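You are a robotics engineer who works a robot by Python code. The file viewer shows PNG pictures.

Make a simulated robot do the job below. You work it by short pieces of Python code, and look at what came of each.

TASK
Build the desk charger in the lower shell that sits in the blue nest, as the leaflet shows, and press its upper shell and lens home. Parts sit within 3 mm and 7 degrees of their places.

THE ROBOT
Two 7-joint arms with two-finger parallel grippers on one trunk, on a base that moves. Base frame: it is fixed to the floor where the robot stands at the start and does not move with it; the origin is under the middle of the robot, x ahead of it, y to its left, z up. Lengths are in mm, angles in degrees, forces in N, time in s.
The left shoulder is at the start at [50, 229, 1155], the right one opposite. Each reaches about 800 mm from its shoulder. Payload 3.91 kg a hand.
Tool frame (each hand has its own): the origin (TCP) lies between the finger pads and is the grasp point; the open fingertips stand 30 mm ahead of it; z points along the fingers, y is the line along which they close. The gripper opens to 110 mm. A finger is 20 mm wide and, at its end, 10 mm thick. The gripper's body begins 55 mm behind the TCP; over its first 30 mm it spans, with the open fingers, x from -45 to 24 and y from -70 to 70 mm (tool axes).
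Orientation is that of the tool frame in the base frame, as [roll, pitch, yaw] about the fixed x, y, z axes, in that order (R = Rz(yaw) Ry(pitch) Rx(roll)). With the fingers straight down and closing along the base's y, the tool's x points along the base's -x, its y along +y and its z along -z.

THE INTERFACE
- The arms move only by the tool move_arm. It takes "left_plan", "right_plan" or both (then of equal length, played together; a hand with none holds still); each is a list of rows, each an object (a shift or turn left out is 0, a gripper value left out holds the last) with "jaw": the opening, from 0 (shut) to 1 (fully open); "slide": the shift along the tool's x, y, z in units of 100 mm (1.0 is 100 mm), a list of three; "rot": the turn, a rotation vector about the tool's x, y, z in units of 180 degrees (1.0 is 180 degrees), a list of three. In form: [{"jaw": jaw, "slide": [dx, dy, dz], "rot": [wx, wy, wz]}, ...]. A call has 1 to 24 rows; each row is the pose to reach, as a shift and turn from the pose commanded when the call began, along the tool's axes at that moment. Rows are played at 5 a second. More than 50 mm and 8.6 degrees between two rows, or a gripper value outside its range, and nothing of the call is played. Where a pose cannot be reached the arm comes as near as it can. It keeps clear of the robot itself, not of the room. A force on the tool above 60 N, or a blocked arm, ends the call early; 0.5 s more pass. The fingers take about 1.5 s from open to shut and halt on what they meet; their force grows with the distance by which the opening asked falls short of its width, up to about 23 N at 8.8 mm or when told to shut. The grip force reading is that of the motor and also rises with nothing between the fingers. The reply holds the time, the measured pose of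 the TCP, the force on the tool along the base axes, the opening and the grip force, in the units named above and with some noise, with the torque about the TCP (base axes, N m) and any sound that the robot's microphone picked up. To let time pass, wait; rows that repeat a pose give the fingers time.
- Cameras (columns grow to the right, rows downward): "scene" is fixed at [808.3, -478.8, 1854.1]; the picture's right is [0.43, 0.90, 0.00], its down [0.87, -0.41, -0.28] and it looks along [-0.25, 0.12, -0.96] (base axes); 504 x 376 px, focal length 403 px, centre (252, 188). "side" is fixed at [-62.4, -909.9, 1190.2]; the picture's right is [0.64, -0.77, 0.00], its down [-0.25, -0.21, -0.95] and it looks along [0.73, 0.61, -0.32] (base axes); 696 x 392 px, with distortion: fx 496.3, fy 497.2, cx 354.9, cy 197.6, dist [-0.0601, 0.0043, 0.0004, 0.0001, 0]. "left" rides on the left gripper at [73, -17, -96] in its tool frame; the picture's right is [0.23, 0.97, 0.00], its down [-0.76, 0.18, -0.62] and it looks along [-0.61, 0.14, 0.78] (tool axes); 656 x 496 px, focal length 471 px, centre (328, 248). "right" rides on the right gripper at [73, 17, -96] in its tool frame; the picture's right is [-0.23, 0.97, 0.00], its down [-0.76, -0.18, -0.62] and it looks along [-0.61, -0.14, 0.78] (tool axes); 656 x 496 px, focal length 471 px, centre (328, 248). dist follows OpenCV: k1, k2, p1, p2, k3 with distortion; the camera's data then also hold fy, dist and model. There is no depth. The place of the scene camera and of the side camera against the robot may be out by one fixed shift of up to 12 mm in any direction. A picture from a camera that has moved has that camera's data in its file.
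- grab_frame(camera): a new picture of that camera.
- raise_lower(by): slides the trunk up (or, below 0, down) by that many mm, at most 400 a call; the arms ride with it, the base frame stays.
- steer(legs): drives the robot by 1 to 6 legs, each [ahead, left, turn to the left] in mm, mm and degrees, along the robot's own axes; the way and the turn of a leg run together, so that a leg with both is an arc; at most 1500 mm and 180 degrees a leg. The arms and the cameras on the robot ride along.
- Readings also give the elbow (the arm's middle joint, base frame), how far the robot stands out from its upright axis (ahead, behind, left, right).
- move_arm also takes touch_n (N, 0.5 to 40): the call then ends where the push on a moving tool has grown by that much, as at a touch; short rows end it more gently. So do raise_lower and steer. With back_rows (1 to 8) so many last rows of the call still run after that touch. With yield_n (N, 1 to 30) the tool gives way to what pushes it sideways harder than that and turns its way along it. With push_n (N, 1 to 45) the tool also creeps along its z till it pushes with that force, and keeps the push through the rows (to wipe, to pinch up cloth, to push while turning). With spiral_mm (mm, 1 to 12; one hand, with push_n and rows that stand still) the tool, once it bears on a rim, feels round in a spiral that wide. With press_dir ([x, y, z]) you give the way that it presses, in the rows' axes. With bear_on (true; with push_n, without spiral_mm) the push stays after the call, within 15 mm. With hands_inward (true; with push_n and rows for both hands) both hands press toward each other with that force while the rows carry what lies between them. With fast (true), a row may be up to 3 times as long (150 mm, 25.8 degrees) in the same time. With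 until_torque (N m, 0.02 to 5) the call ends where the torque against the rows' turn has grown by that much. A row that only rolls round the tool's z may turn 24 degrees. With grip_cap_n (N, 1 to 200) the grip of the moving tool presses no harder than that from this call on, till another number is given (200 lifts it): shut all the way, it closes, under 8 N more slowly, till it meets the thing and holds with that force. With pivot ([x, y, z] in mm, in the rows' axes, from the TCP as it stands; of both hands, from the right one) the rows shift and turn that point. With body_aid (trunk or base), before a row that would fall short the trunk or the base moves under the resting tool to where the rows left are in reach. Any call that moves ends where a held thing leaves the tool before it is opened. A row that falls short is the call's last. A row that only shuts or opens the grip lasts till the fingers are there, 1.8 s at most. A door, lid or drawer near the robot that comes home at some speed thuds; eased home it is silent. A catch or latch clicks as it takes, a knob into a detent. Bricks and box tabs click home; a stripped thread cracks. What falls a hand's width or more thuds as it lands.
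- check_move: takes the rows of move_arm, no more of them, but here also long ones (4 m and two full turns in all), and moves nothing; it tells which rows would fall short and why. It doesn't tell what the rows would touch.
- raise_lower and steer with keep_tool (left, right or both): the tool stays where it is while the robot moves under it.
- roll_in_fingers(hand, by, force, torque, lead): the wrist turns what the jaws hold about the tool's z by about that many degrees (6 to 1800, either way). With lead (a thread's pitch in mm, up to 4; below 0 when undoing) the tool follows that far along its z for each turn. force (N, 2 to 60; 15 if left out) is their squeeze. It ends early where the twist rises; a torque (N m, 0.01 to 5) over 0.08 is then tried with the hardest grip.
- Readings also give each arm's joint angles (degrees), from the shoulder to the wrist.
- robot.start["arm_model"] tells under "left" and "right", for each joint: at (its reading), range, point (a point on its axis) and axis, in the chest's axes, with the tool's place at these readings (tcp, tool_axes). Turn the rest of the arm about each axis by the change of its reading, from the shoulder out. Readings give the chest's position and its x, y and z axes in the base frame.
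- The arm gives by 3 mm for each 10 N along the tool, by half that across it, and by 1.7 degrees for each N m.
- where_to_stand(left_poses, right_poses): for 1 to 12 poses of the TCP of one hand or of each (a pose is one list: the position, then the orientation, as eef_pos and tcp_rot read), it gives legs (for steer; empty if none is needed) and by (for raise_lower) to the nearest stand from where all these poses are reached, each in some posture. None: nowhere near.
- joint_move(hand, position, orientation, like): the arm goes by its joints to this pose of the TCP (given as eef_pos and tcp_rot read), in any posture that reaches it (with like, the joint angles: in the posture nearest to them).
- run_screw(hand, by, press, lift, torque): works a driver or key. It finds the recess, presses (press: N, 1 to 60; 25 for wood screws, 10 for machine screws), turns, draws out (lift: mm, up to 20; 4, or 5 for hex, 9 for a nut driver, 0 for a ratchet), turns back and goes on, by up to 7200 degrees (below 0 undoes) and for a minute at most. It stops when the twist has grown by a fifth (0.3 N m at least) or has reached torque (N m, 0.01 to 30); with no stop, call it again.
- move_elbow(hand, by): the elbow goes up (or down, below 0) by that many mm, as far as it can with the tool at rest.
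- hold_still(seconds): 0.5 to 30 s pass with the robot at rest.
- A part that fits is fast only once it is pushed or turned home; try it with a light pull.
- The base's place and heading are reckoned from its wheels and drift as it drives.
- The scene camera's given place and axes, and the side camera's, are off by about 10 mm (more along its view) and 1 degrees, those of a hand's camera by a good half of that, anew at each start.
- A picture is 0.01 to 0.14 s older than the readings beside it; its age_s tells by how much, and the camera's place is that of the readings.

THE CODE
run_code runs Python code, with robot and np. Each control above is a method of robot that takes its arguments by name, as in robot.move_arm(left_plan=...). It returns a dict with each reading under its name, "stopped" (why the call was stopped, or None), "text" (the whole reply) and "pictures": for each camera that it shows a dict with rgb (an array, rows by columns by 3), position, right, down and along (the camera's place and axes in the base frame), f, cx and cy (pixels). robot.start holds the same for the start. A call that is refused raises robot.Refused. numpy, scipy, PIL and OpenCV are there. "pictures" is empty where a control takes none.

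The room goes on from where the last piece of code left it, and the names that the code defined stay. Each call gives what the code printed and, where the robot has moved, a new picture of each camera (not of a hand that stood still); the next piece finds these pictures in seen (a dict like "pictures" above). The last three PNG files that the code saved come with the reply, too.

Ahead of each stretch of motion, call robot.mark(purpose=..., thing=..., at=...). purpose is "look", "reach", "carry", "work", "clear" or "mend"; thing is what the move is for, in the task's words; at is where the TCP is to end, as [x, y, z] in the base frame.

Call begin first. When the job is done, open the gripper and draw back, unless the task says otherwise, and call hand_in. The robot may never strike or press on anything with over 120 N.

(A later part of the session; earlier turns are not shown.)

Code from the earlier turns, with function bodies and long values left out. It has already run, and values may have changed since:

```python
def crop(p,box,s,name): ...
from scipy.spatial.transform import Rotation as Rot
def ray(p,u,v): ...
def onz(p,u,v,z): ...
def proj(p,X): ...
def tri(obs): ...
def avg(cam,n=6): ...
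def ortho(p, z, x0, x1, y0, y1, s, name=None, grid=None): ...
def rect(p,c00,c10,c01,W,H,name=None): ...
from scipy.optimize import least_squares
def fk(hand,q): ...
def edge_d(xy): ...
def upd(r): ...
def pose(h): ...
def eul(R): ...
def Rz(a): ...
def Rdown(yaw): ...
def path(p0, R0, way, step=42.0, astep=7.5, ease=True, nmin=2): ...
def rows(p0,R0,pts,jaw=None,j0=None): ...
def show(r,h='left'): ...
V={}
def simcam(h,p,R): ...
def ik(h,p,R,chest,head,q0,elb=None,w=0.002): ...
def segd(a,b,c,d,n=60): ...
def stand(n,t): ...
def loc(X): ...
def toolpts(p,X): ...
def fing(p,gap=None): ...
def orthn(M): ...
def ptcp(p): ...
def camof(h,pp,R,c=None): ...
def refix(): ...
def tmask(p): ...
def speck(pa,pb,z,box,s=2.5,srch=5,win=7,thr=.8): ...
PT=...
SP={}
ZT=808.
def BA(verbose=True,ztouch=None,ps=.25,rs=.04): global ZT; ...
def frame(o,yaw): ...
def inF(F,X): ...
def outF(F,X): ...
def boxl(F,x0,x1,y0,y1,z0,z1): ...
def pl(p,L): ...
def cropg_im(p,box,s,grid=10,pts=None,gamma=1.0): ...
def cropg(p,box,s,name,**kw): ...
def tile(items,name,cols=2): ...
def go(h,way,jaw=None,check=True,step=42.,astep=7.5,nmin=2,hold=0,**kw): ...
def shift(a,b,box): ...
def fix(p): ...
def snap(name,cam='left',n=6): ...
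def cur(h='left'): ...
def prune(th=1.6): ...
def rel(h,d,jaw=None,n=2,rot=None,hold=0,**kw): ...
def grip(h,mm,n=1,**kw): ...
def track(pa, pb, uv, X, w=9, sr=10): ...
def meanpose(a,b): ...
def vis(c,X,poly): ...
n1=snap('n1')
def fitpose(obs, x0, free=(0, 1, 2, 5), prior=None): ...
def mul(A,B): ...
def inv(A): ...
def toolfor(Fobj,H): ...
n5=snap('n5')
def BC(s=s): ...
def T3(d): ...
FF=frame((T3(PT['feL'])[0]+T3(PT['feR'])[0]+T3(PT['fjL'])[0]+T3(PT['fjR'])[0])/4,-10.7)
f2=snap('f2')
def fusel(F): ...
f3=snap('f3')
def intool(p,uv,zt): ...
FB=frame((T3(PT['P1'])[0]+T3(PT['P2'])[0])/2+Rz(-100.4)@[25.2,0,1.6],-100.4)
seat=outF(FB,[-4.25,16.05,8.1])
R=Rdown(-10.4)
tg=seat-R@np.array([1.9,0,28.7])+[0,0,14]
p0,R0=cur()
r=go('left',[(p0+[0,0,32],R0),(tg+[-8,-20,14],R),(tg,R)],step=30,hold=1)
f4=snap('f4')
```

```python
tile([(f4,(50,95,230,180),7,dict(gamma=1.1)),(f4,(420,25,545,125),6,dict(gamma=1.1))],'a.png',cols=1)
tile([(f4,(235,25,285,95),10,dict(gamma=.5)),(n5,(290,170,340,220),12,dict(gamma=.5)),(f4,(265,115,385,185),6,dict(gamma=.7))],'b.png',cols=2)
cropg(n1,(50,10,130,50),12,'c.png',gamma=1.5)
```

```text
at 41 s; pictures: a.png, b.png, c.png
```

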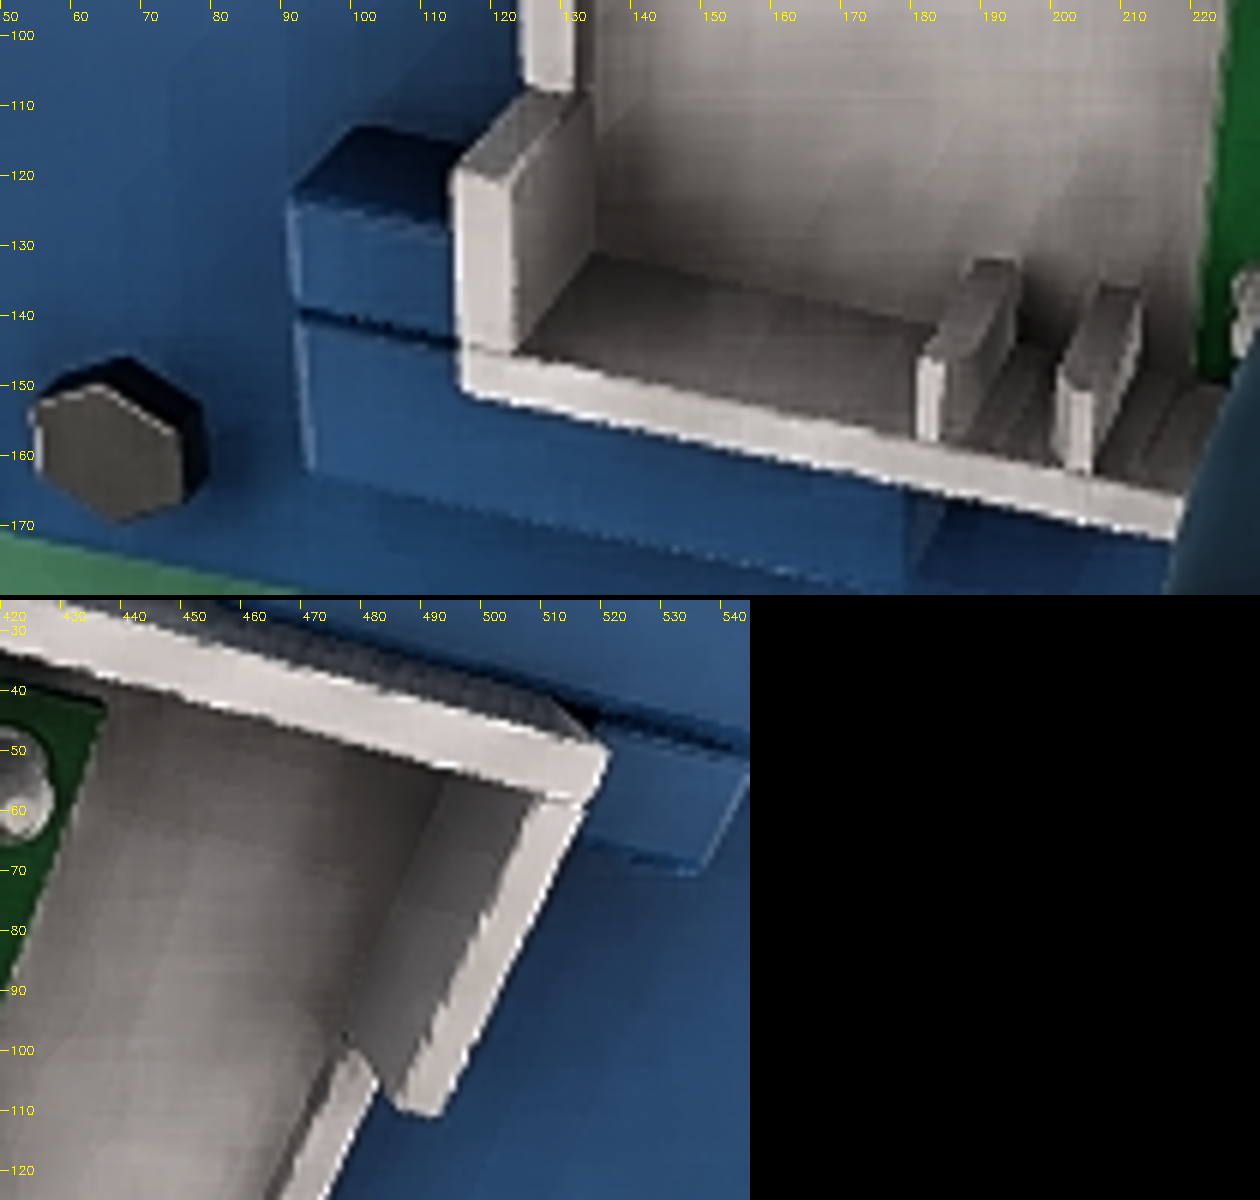

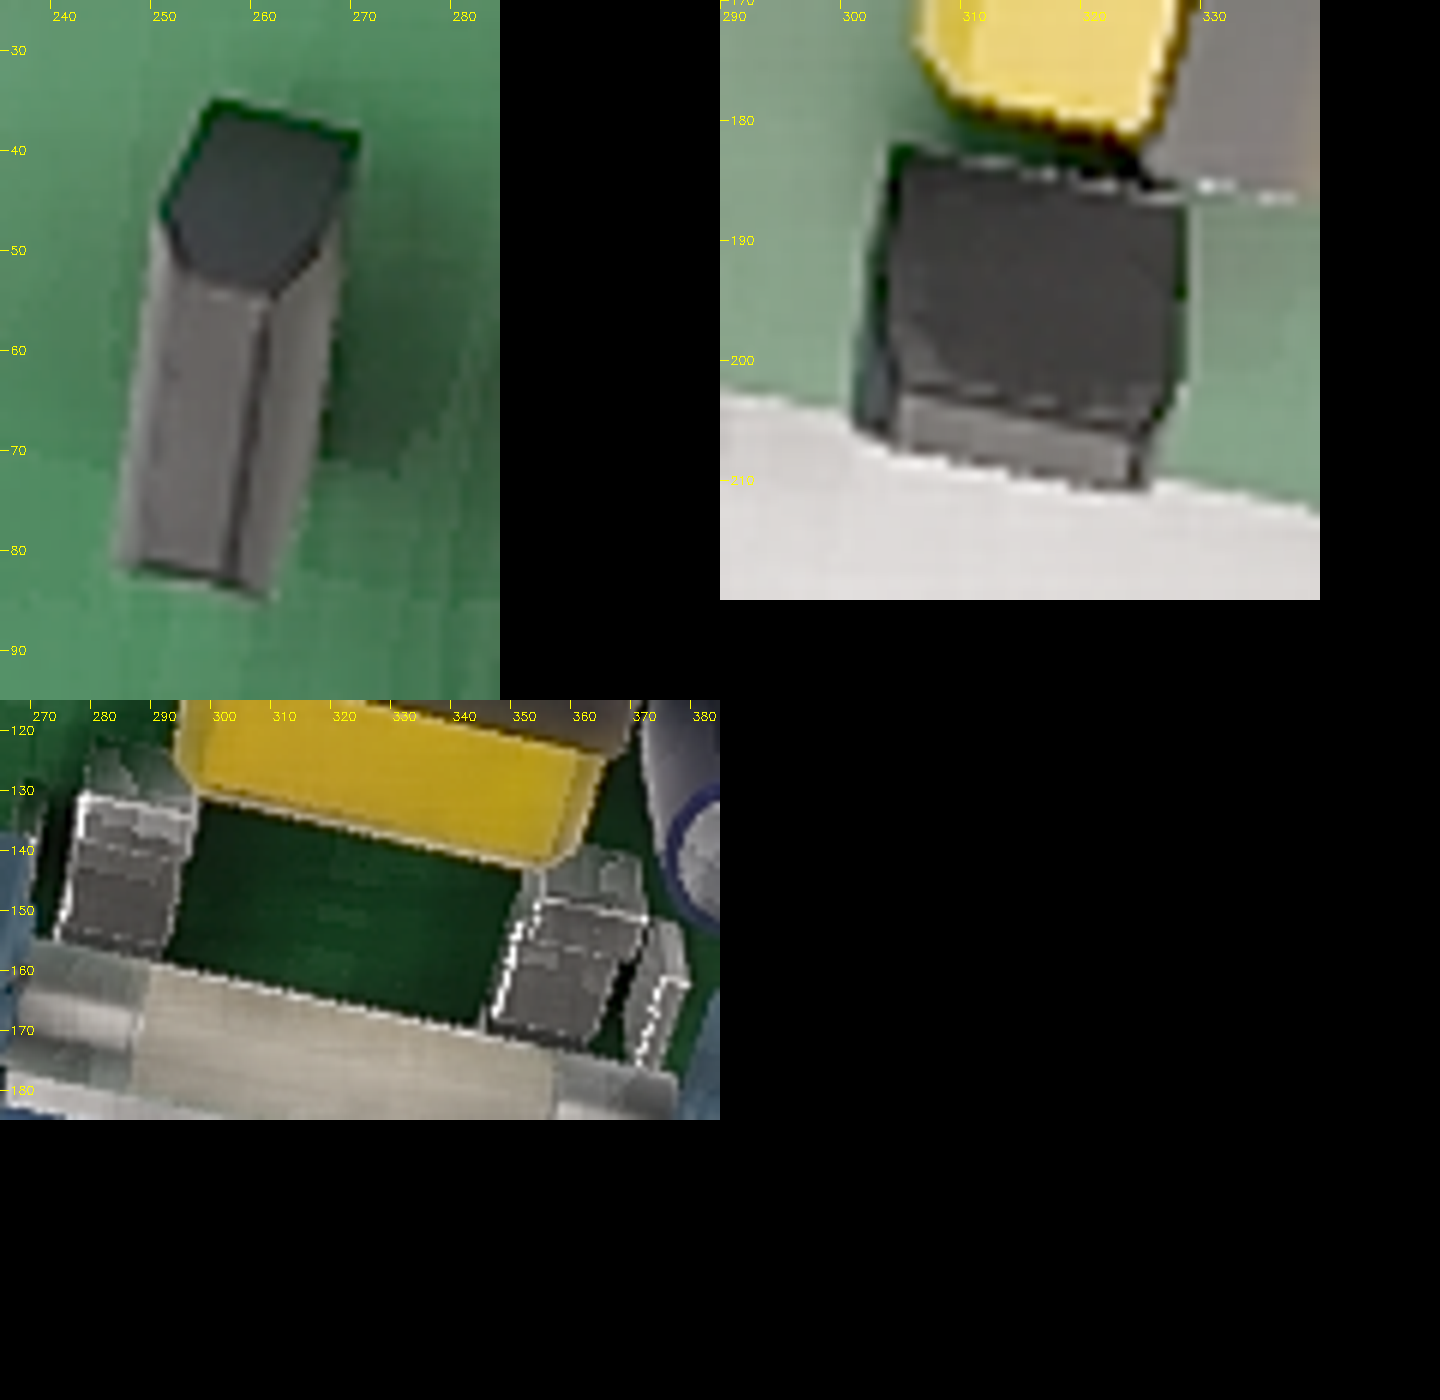

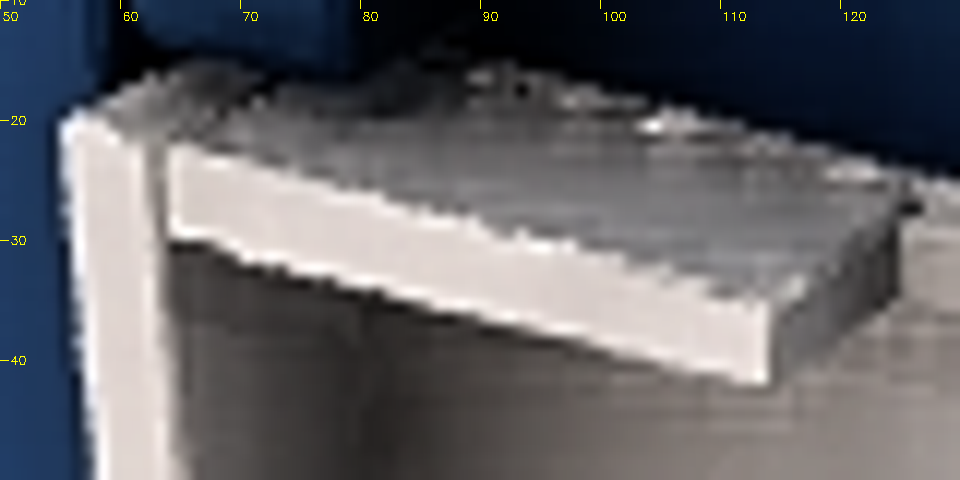

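```python
PT['Ro']['f4']=(442.7,218.9);PT['Ri']['f4']=(437.8,211.8);PT['Ro2']['f4']=(116,151);PT['bolt']['f4']=(65.4,160)
PT['Ro3']={'f4':(521.7,50),'n1':(55.2,20)};PT['Ri3']={'f4':(509.7,57.5),'n1':(64,29.8)};PT['Nn3']={'f4':(486.2,109.5),'n1':(114,42.3)};PT['No3']={'f4':(493.3,111.3),'n1':(114,35.4)}
PT['sc1']={'f4':(403.1,105.6),'n5':(342,103.8),'n4':(322.4,120.2)};PT['sc2']={'f4':(390.7,140.7),'n5':(374.6,111.9),'n4':(363,130)}
PT['tr']={'f4':(255.3,68.3),'n5':(314.5,206.5)}
PT['sclip']={'f4':(362.5,153),'n5':(393.4,124.3)}
for k in (('f4','n5'),('f4','n2'),('f4','w2'),('f4','n1')):
    SP[k]=speck(V[k[0]],V[k[1]],ZT,(380,760,-800,-250),srch=4);print(k,len(SP[k]))
prune(5);s=BA(ps=.6,rs=.06);C=BC(s)
cs=np.array([T3(PT[k])[0] for k in ('Ro','Ro2','Ro3')]);print(cs)
yaw=np.degrees(np.arctan2(*(cs[1]-cs[0])[1::-1]));print(yaw,np.degrees(np.arctan2(*(cs[0]-cs[2])[1::-1]))-90,np.linalg.norm(cs[1]-cs[0]),np.linalg.norm(cs[0]-cs[2]))
FS=frame((cs[1]+cs[2])/2,yaw);zr=cs[:,2].mean();FS[0][2]=zr;print(FS[0])
for k in ('Ro','Ro2','Ro3','Ri','Ri3','Nn','Nn3','No3','P1','P2','sc1','sc2','tr','sclip'): X,e=T3(PT[k]);print(k,inF(FS,X),e)
for k,n,uv in (('usbN+ out','f4',(114.7,119.6)),('usbN+ in','f4',(122.9,121.1)),('ribA','f4',(183.1,146.1)),('ribB','f4',(203.7,150.9)),('Ro4','n1',(79.5,277.6)),('usbN- out','n1',(104,281.7)),('N+ out','f4',(462.9,174.9))): print(k,inF(FS,onz(C[n],*uv,zr)))
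zc=T3(PT['sclip'])[0][2];print('far clip',inF(FS,onz(C['f4'],287.5,135.8,zc)))
fz=mul(C['f4']['tcp'],(np.array([1.75,0,28.7]),np.eye(3)));print('fuse',inF(FS,fz[0]),np.degrees(np.arctan2(*(FS[1].T@fz[1][:,1])[1::-1])),'slip',shift(f3,f4,(272,160,372,190)))
```

```text
('f4', 'n5') 0
('f4', 'n2') 0
('f4', 'w2') 1
('f4', 'n1') 0
cal [ -4.48   4.46   4.73   0.35  -0.45  -0.47   0.09 799.68   9.62   0.75  29.95]
sd  [0.31 0.19 0.68 0.06 0.07 0.06 0.75 0.68 0.09 0.15 0.5 ]
{'fing': 0.87, 'speck': 0.83, 'pts': 0.49, 'prior': 0.65}
f1 [ 0.21 -0.03  0.3  -0.01 -0.    0.02]
f4 [ 0.05 -0.48 -0.15 -0.01 -0.01 -0.  ]
g1 [ 0.84  0.46 -0.39 -0.02 -0.    0.03]
n1 [ 0.06 -0.02  0.76  0.01  0.   -0.03]
n2 [-0.08  0.68 -0.67  0.04  0.02 -0.02]
n4 [-0.16  0.06  0.15 -0.02  0.04  0.01]
n5 [-0.44 -0.64 -0.73  0.01 -0.01  0.02]
w1 [-0.31  0.16  0.68  0.02 -0.07 -0.05]
w2 [-0.02  0.06  0.33  0.04  0.   -0.04]
w3 [-0.04 -0.25 -0.27  0.    0.01  0.03]
[[ 584.93 -371.05  825.38]
 [ 565.05 -479.07  825.55]
 [ 528.19 -360.76  825.05]]
-100.42945189214491 -100.28589948507914 109.83371416257562 57.66565058888476
[ 546.62 -419.91  825.33]
Ro [-54.99  28.83   0.06] [0.24, 0.13, 0.28, 0.16, 0.09]
Ro2 [54.84 28.83  0.22] [0.19, 0.12, 0.12]
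Ro3 [-54.84 -28.83  -0.28] [0.08, 0.08]
Ri [-52.57  26.45  -0.23] [0.18, 0.07, 0.16, 0.04, 0.2]
Ri3 [-52.56 -26.31  -0.14] [0.02, 0.02]
Nn [-52.65  11.23   0.13] [0.01, 0.08, 0.16, 0.21]
Nn3 [-52.66 -11.11   0.03] [0.02, 0.02]
No3 [-54.86 -11.08   0.12] [0.04, 0.04]
P1 [-30.27 -19.42  -7.93] [0.09, 0.09]
P2 [-30.03  19.47  -8.28] [0.04, 0.04]
sc1 [-26.52  -9.05   7.63] [0.03, 0.08, 0.11]
sc2 [-26.44   1.83   7.7 ] [0.02, 0.12, 0.1]
tr [15.07 -9.    6.26] [0.03, 0.03]
sclip [-20.9   10.88   0.56] [0.05, 0.05]
usbN+ out [54.79 18.25  0.  ]
usbN+ in [52.39 18.16  0.  ]
ribA [34.24 22.2   0.  ]
ribB [27.83 22.34  0.  ]
Ro4 [ 54.71 -28.66   0.  ]
usbN- out [ 54.47 -18.08   0.  ]
N+ out [-54.85  10.98   0.  ]
far clip [ 3.08 10.8   0.56]
fuse [-8.75 13.66 16.01] -179.71289303517065 slip [-0.25 -1.  ]
at 41 s; pictures: none, as the robot has not moved
```

```python
def relpath(h,ds,jaw=None,rots=None,**kw):
    p0,R0=cur(h)
    pts=[(p0+np.array(d,float),R0 if rots is None else Rot.from_rotvec(rots[i],degrees=True).as_matrix()@R0) for i,d in enumerate(ds)]
    r=upd(robot.move_arm(**{h+'_plan':rows(p0,R0,pts,jaw)},**kw));show(r,h)
    p1,R1=cur(h);print('  moved',p1-p0,Rot.from_matrix(R1@R0.T).as_rotvec(degrees=True));return r
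SM={k:inF(FS,T3(PT[k])[0]) for k in ('Ro','Ro2','Ro3','Ri','Ri3','Nn','Nn3','No3','sc1','sc2','tr','sclip')}
dl=FS[1]@np.array([-.25,2.3,0])
r=relpath('left',[dl*.8+[0,0,-2],dl+[0,0,-6],dl+[0,0,-9.5],dl+[0,0,-9.5]],rots=[[0,0,-.25]]*4,touch_n=3)
f5=snap('f5')
cropg(f5,(190,40,480,260),4.5,'a.png',gamma=.9,pts=[proj(f5,outF(FS,m)) for m in SM.values()])
```

```text
t 42.2 stop None pos [565.9, -414.5, 860.0] rot [179.7, -0.2, 169.8] F [0.4, -0.1, 0.4] T [0.01, 0.02, 0.02] gap 31.2 grip 13.2 q [45.8, 80.3, -94.4, 122.1, 53.7, -55.8, 124.9] elb [727.0, -232.1, 1229.9] chest [187.0, -213.5, 1282.3]
  >> left joints allow a turn about the tool's z of: [300.0, -50.0]
  >> stops so far: 1
  moved [  2.96  -0.87 -10.1 ] [ 0.07  0.04 -0.03]
f5 tcp [ 566.31 -414.6   860.08] [179.72  -0.18 169.83] cam-rd [ 1.37 -0.34  0.28]
at 42 s; pictures: scene, left, side, a.png
```

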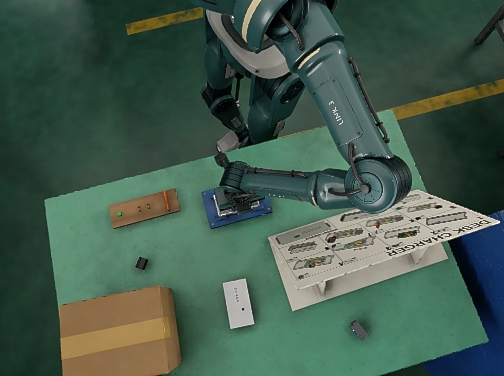

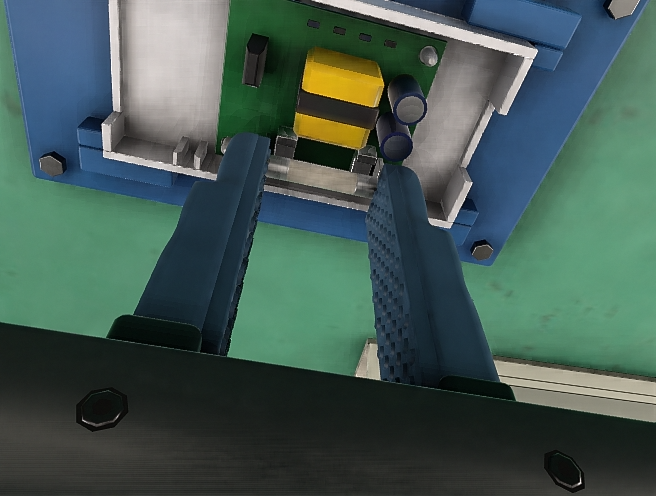

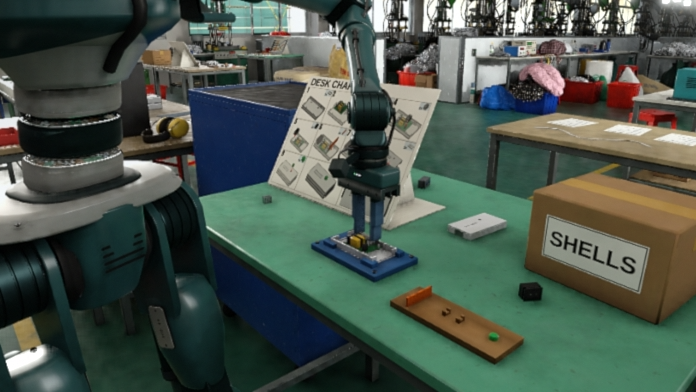

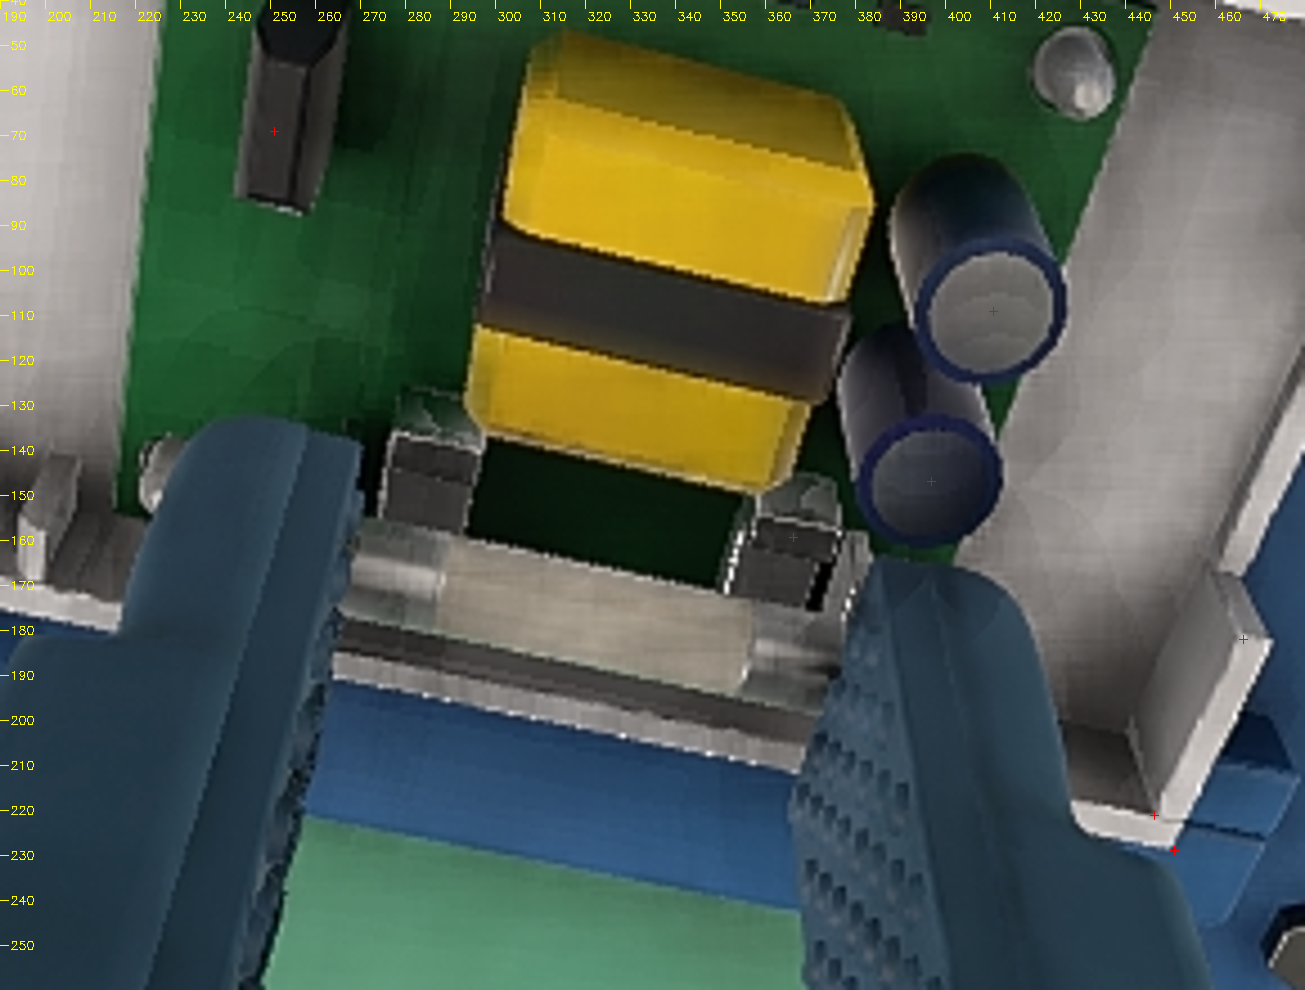

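```python
def locate(name,obs,ps=1.0,rs=.08,quiet=False):
    # obs: list of (X world, uv); refines the view's tool pose
    p=V[name];p0,R0=p['tcp'];X=np.array([o[0] for o in obs]);U=np.array([o[1] for o in obs])
    def mk(x): return (p0+x[:3],Rot.from_rotvec(x[3:],degrees=True).as_matrix()@R0)
    def f(x): return np.r_[((proj(camof('left',*mk(x)),X)-U)/.5).ravel(),x[:3]/ps,x[3:]/rs]
    s=least_squares(f,np.zeros(6),loss='soft_l1',f_scale=2);tc=mk(s.x)
    C[name]={**p,**camof('left',*tc),'tcp':tc}
    if not quiet: print('locate',name,len(obs),'corr',s.x,'rms px',round(float(np.sqrt(np.mean(s.fun[:-6]**2))*.5),2))
    return C[name]
def autoloc(name,ref,pts,w=5,thr=.85,**kw):
    obs=[]
    for X in pts:
        ua=proj(C[ref],X)[0];ub=proj(V[name],X)[0]
        if min(*ua,*ub)<10 or max(ua[0],ub[0])>646: continue
        uv,c=track(C[ref],V[name],ua,X,w=w,sr=7)
        if c>thr: obs.append((X,uv))
    return locate(name,obs,**kw)
SM.update(Uo=[54.8,18.2,0],Ui=[52.4,18.2,0],ribA=[34.24,22.3,0],ribB=[27.83,22.3,0],fclip=[3.08,10.8,.56])
def SP3(keys=None): return [outF(FS,SM[k]) for k in (keys or SM)]
c=autoloc('f5','f4',SP3()+[T3(PT['bolt'])[0]])
fz=mul(c['tcp'],(np.array([1.75,0,28.7]),np.eye(3)));print('fuse',inF(FS,fz[0]),np.degrees(np.arctan2(*(FS[1].T@fz[1][:,1])[1::-1])))
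```

```text
locate f5 16 corr [-0.18 -0.03  0.58 -0.01  0.01  0.08] rms px 0.4
fuse [-8.86 16.39  6.64] -179.66121391222927
at 42 s; pictures: none, as the robot has not moved
```

```python
dl=FS[1]@np.array([-.15,-.35,0])
r=relpath('left',[dl+[0,0,-z] for z in (1,2.2,3.4,4.6,5.8,7)],touch_n=6)
f6=snap('f6')
c=autoloc('f6','f5',SP3()+[T3(PT['bolt'])[0]])
fz=mul(c['tcp'],(np.array([1.75,0,28.7]),np.eye(3)));print('fuse',inF(FS,fz[0]),shift(f5,f6,(272,160,372,195)))
cropg(f6,(220,100,440,240),6,'a.png',gamma=.8)
```

```text
t 44.0 stop stopped in row 6 (left hand): the force on the tool changed by as much as was asked; the commanded pose now lies on the row's line, as far along as the tool got pos [566.4, -414.3, 858.3] rot [179.9, -0.2, 169.6] F [-0.2, 0.3, 0.1] T [-0.03, 0.03, -0.02] gap 31.2 grip 13.7 q [45.3, 80.1, -94.4, 121.8, 53.2, -55.2, 124.9] elb [726.7, -233.8, 1228.4] chest [187.0, -213.4, 1282.2]
  >> left joints allow a turn about the tool's z of: [300.0, -50.0]
  >> stops so far: 1
  >> stopped in row 6 (left hand): the force on the tool changed by as much as was asked; the commanded pose now lies on the row's line, as far along as the tool got
  moved [ 0.34  0.1  -1.93] [-0.21  0.   -0.2 ]
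f6 tcp [ 566.65 -414.5   858.15] [179.92  -0.15 169.63] cam-rd [ 0.83 -0.67 -0.5 ]
locate f6 14 corr [-1.04  0.14 -0.05 -0.03 -0.02  0.01] rms px 0.84
fuse [-8.93 15.86  4.07] [0.68 0.27]
at 44 s; pictures: scene, side, a.png
```

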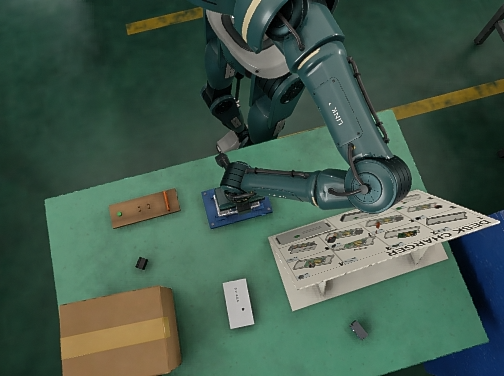

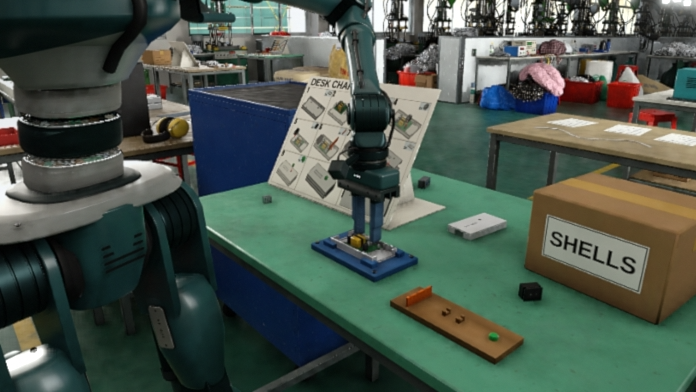

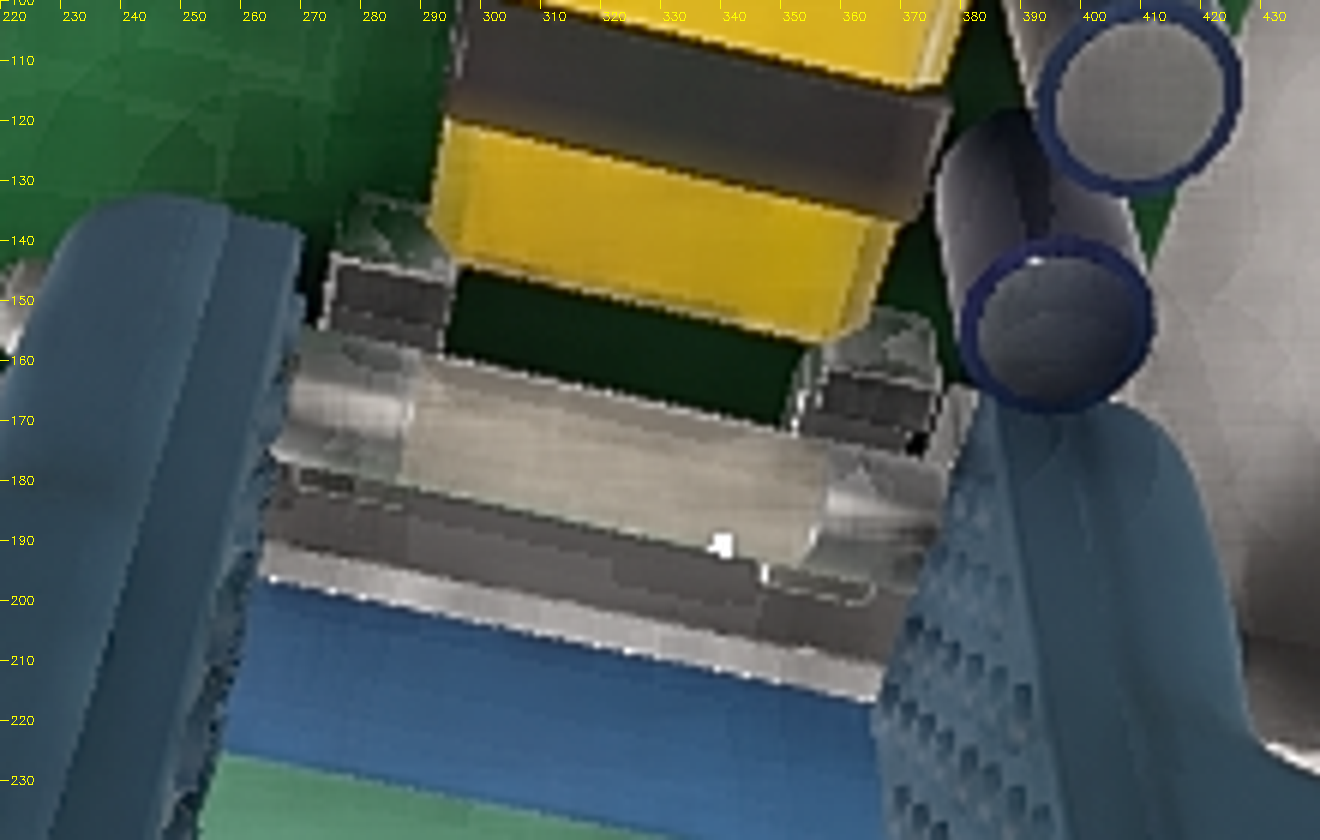

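```python
robot.mark(purpose='work',thing='fuse',at=[566.,-414.4,855.5])
r=upd(robot.move_arm(left_plan=[{}]*5,push_n=12));show(r)
f7=snap('f7')
c=autoloc('f7','f5',SP3(['Ro','Ro2','Ro3','Ri','Ri3','Nn','Nn3','No3','Uo','Ui','ribA','ribB'])+[T3(PT['bolt'])[0]])
fz=mul(c['tcp'],(np.array([1.75,0,28.7]),np.eye(3)));print('fuse',inF(FS,fz[0]),shift(f5,f7,(272,160,372,195)))
cropg(f7,(220,100,440,240),6,'a.png',gamma=.8)
```

```text
t 45.2 stop None pos [566.9, -413.9, 855.9] rot [-180.0, -0.1, 169.6] F [0.3, 0.1, 12.7] T [0.04, -0.01, -0.03] gap 31.2 grip 13.0 q [45.0, 79.8, -94.4, 121.3, 52.8, -54.8, 124.9] elb [724.0, -234.5, 1230.5] chest [184.7, -212.2, 1281.4]
  >> left joints allow a turn about the tool's z of: [300.0, -50.0]
  >> heard: snap
  >> stops so far: 1
f7 tcp [ 567.12 -414.08  856.02] [-179.97   -0.08  169.62] cam-rd [ 0.75 -0.59  0.4 ]
locate f7 10 corr [-1.39 -0.15 -0.3  -0.01  0.    0.03] rms px 0.14
fuse [-9.03 15.99  1.7 ] [1.5  0.33]
at 45 s; pictures: scene, side, a.png
```

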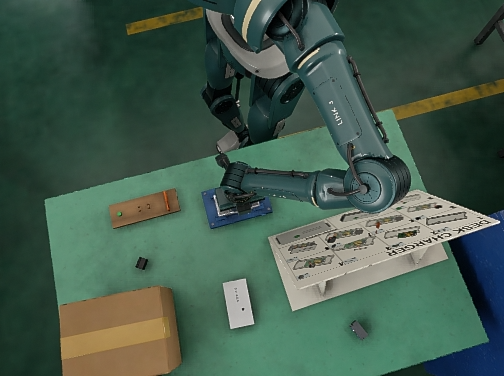

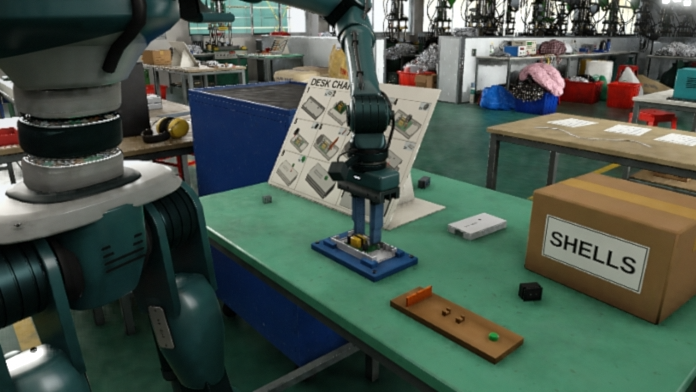

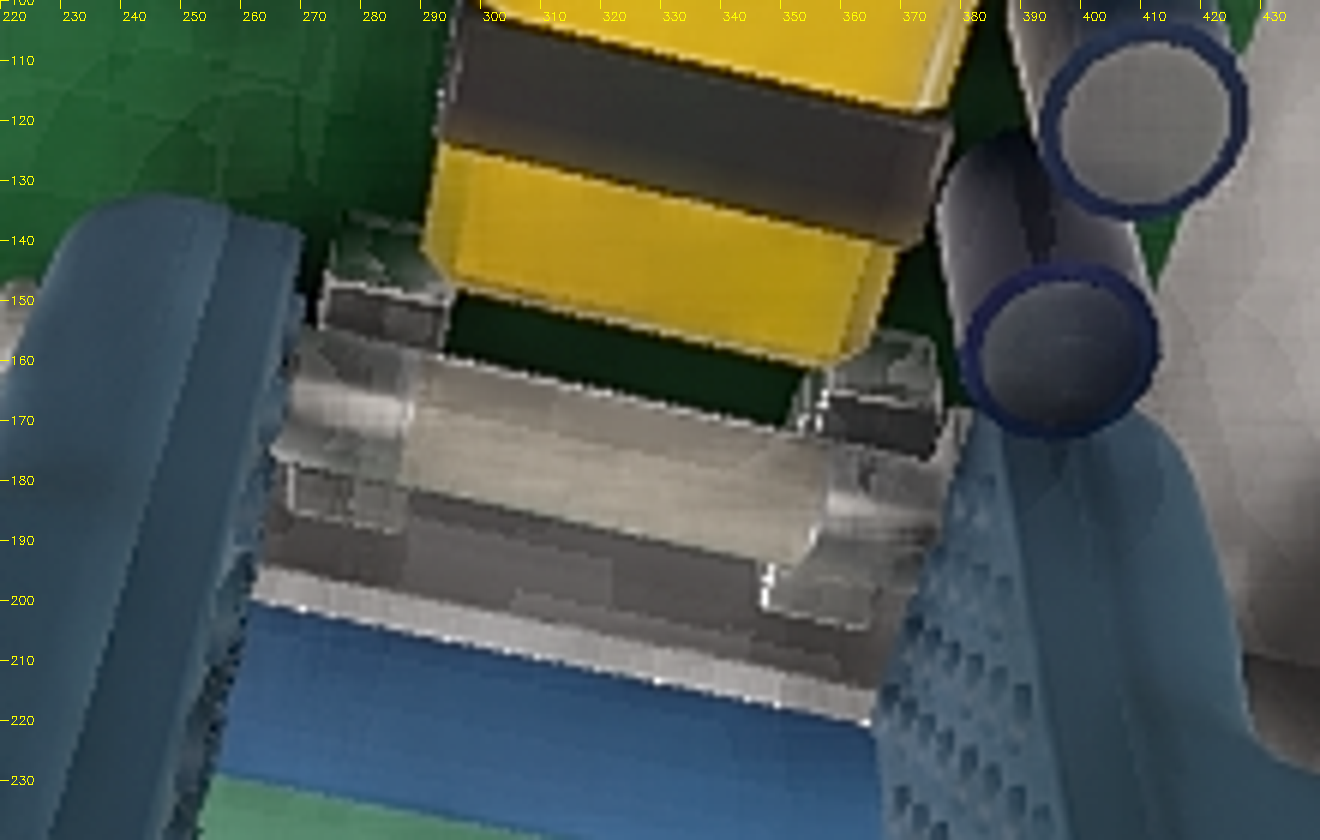

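```python
r=upd(robot.hold_still(seconds=0.5));show(r)
```

```text
t 45.8 stop None pos [566.9, -413.9, 855.9] rot [-180.0, -0.1, 169.6] F [0.4, -0.1, 13.2] T [0.01, -0.02, 0.0] gap 31.2 grip 13.4 q [45.0, 79.8, -94.4, 121.3, 52.8, -54.8, 124.9] elb [724.0, -234.5, 1230.5] chest [184.6, -212.2, 1281.3]
  >> stops so far: 1
at 46 s; pictures: scene, side
```

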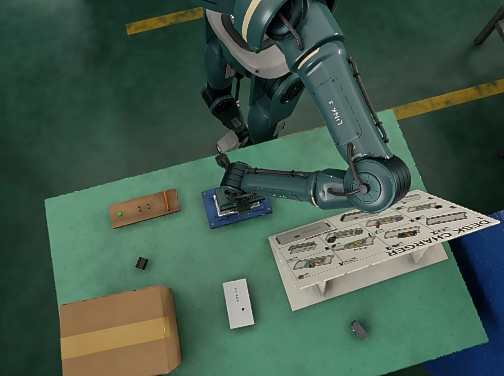

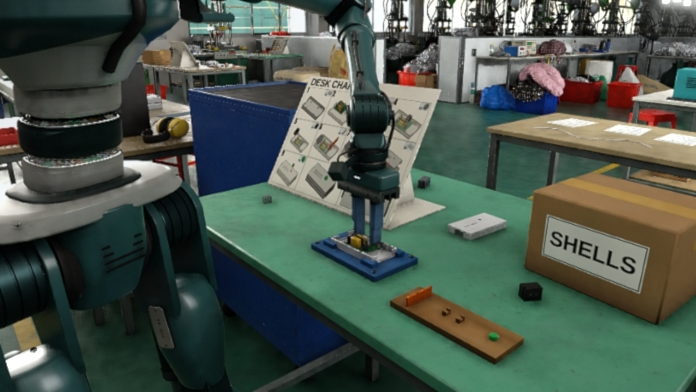

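```python
robot.mark(purpose='clear',thing='fuse',at=[566.,-414.,890.])
r=upd(robot.move_arm(left_plan=[{'slide':[0,0,-.036]},{'slide':[0,0,-.036],'jaw':37/110},{'slide':[0,0,-.036]},{'slide':[0,0,-.15]},{'slide':[0,0,-.30]},{'slide':[0,0,-.37]}]));show(r)
f8=snap('f8')
cropg(f8,(190,0,480,220),4.5,'a.png',gamma=.8)
l0=V['s_left']
X=np.array([onz(l0,225+a/12,190+b/12,815) for a,b in ((365,325),(512,400),(405,548),(272,478))]);print(X,X.mean(0))
print([ (round(np.linalg.norm(X[(i+1)%4]-X[i]),1),round(np.degrees(np.arctan2(*(X[(i+1)%4]-X[i])[1::-1])),1)) for i in range(4)])
print(onz(V['leaf'],128.2,28.2,802),onz(n1,464,110,802))
```

```text
t 47.6 stop None pos [566.1, -412.7, 888.0] rot [-180.0, -0.1, 169.5] F [0.1, 0.3, -0.7] T [-0.02, 0.03, 0.01] gap 37.1 grip 0.1 q [46.9, 83.9, -92.0, 126.6, 55.9, -58.4, 123.7] elb [729.7, -222.4, 1245.6] chest [186.6, -213.6, 1281.2]
  >> left joints allow a turn about the tool's z of: [290.0, -50.0]
  >> stops so far: 1
f8 tcp [ 566.36 -412.81  888.18] [-179.98   -0.08  169.53] cam-rd [ 0.85 -0.36  0.6 ]
[[623.36 -62.88 815.  ]
 [627.98 -49.84 815.  ]
 [645.52 -56.37 815.  ]
 [640.88 -68.39 815.  ]] [634.43 -59.37 815.  ]
[(np.float64(13.8), np.float64(70.5)), (np.float64(18.7), np.float64(-20.4)), (np.float64(12.9), np.float64(-111.1)), (np.float64(18.4), np.float64(162.5))]
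[ 680.17 -376.91  802.  ] [ 667.89 -388.53  802.  ]
at 48 s; pictures: scene, left, side, a.png
```

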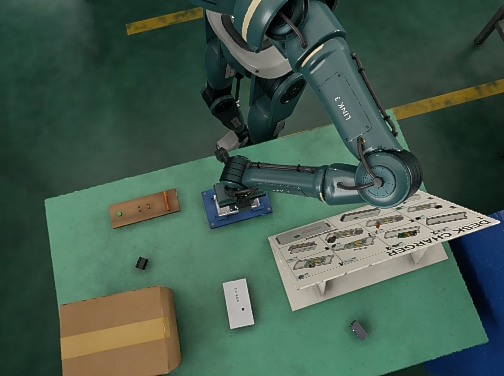

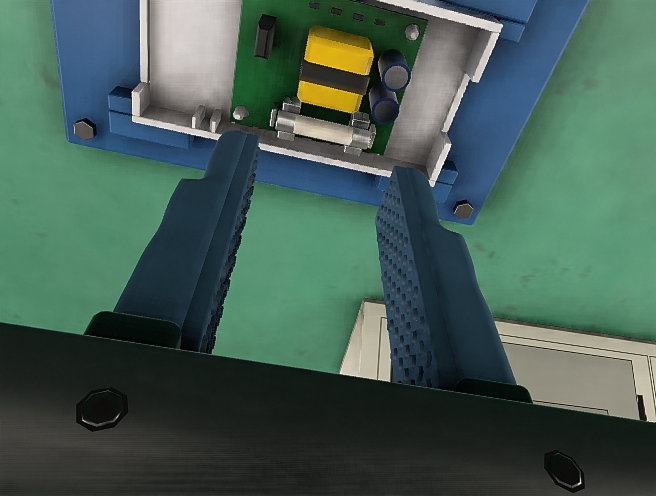

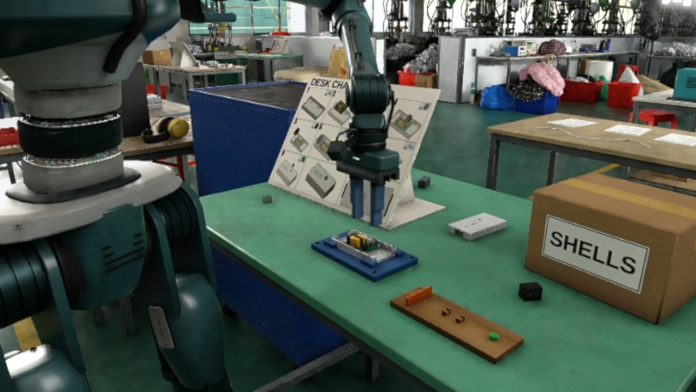

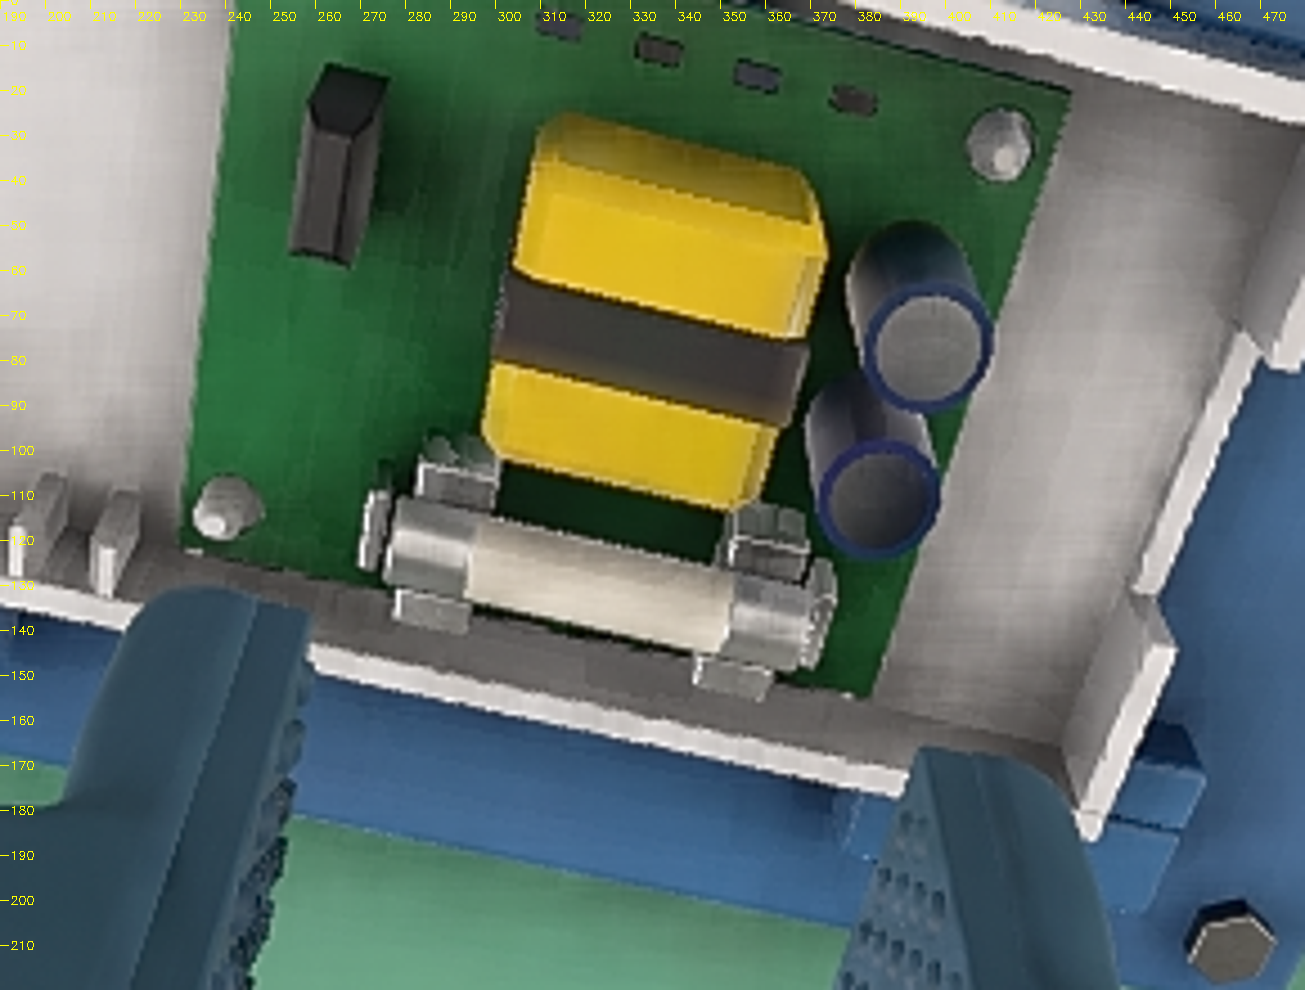

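```python
c=autoloc('f8','f4',SP3()+[T3(PT['bolt'])[0]])
way=[(np.array([628,-250,888.]),Rdown(-60)),(np.array([633,-56,878.]),Rdown(-111))]
ck=go('left',way,check='only')
if 'every row is in reach' in ck['text']:
    robot.mark(purpose='reach',thing='heat sink',at=[627.,-71.,840.])
    r=go('left',way,jaw=37,hold=1)
    h1=snap('h1');cropg(h1,(230,60,430,230),6,'a.png',gamma=.8)
```

```text
locate f8 11 corr [-0.93 -0.7  -0.11  0.03 -0.01  0.05] rms px 0.74
15 every row is in reach
t 51.3 stop None pos [634.0, -56.4, 879.0] rot [179.9, -0.1, 69.2] F [0.3, 0.1, 0.5] T [-0.02, 0.02, 0.02] gap 37.1 grip 0.1 q [41.6, 115.2, -146.9, 118.4, -51.8, -15.2, 90.0] elb [687.9, -94.6, 1363.0] chest [186.7, -213.5, 1280.9]
  >> left joints allow a turn about the tool's z of: [290.0, -80.0]
  >> stops so far: 1
  err [ 0.48 -0.15  0.48] [-0.   -0.13  0.15]
h1 tcp [633.48 -56.15 878.48] [179.88  -0.04  69.15] cam-rd [-1.75  0.83 -1.74]
at 51 s; pictures: scene, left, side, a.png
```

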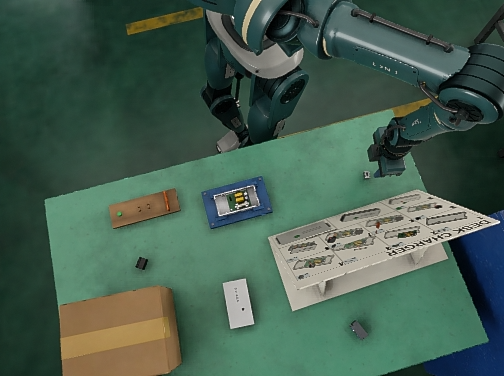

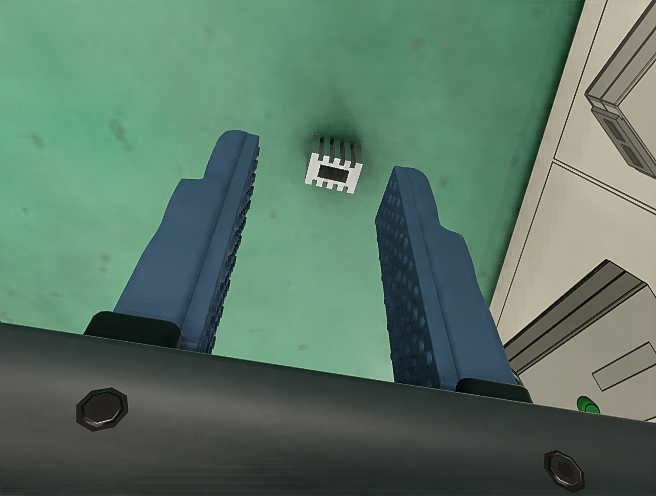

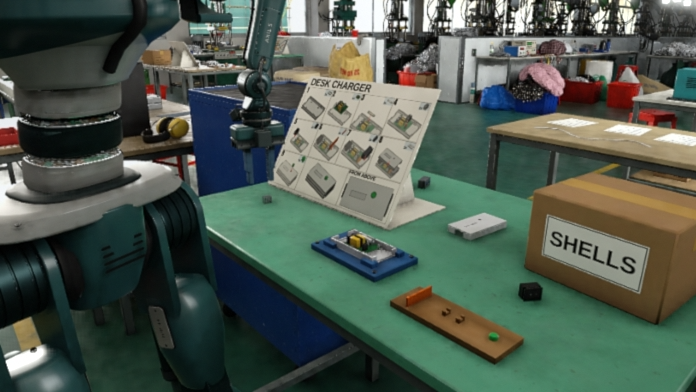

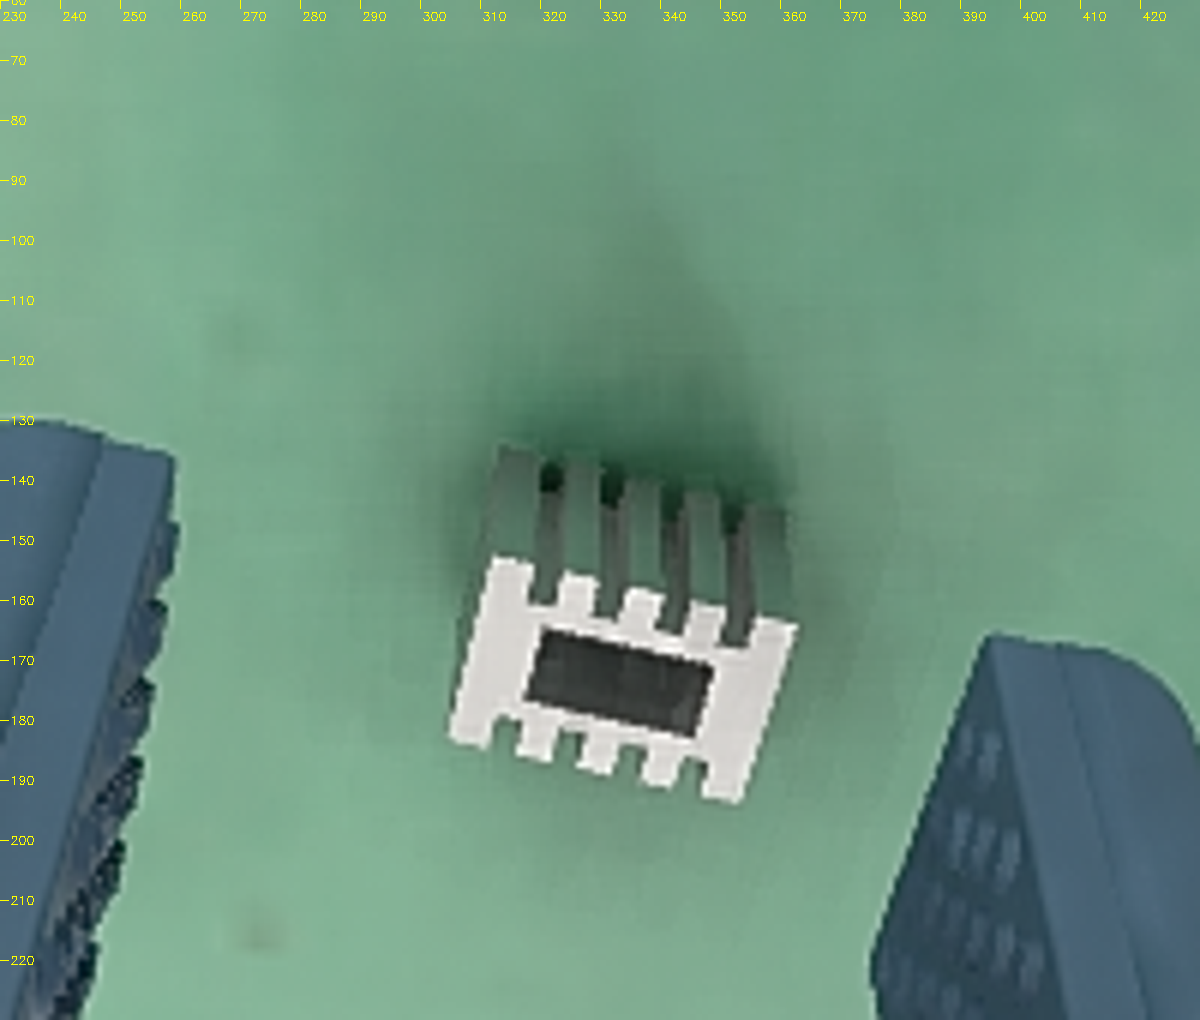

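```python
def fitbox(obs,x0,z0):
    # obs: (view,(sx,sy,sz),uv); x = x,y,yaw,half x,half y,height
    def f(x):
        F=frame([x[0],x[1],z0],x[2]);return np.concatenate([proj(p,outF(F,[s[0]*x[3],s[1]*x[4],s[2]*x[5]]))[0]-uv for p,s,uv in obs])
    s=least_squares(f,x0);print('box',s.x,'rms',round(float(np.sqrt(np.mean(s.fun**2))),2));return frame([s.x[0],s.x[1],z0],s.x[2]),s.x[3:]
# box frame: x = camera's looking direction, y = to the left of it (picture right)
ob=[((-1,-1,1),(312.3,152.5)),((-1,1,1),(363.2,164.2)),((1,1,1),(353.7,194.2)),((1,-1,1),(304.7,183)),((-1,-1,0),(313.3,134.2)),((-1,1,0),(360.8,144.7))]
FH,dh=fitbox([(h1,s,uv) for s,uv in ob],[627,-71,-111,6.5,9,16],ZT)
print(inF(FH,[onz(h1,*q,ZT+dh[2]) for q in ((320.5,164.7),(349,171.2),(346,183.2),(317.3,176.5))]))
print('transistor base',inF(FS,[onz(C['f4'],*q,FS[0][2]-6.5) for q in ((255.8,34.7),(271.2,38.1))]),inF(FS,[onz(C['n5'],*q,FS[0][2]-6.5) for q in ((304.4,181.9),(328.9,187.1))]))
print('top',inF(FS,[onz(C['f4'],*q,FS[0][2]+6.26) for q in ((252,53),(261.5,54.7),(258.8,83.3),(249,82.2))]))
```

```text
box [ 635.11  -73.05 -111.33    6.49    9.51   15.69] rms 0.23
[[-2.53 -5.5  15.69]
 [-2.46  5.29 15.69]
 [ 2.71  5.53 15.69]
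 [ 2.52 -5.54 15.69]]
transistor base [[ 17.29 -13.93  -6.5 ]
 [ 12.9  -14.06  -6.5 ]] [[ 13.03 -14.01  -6.5 ]
 [ 13.03  -4.07  -6.5 ]]
top [[ 16.48 -12.69   6.26]
 [ 13.98 -12.85   6.26]
 [ 13.58  -5.19   6.26]
 [ 16.23  -4.86   6.26]]
at 51 s; pictures: none, as the robot has not moved
```

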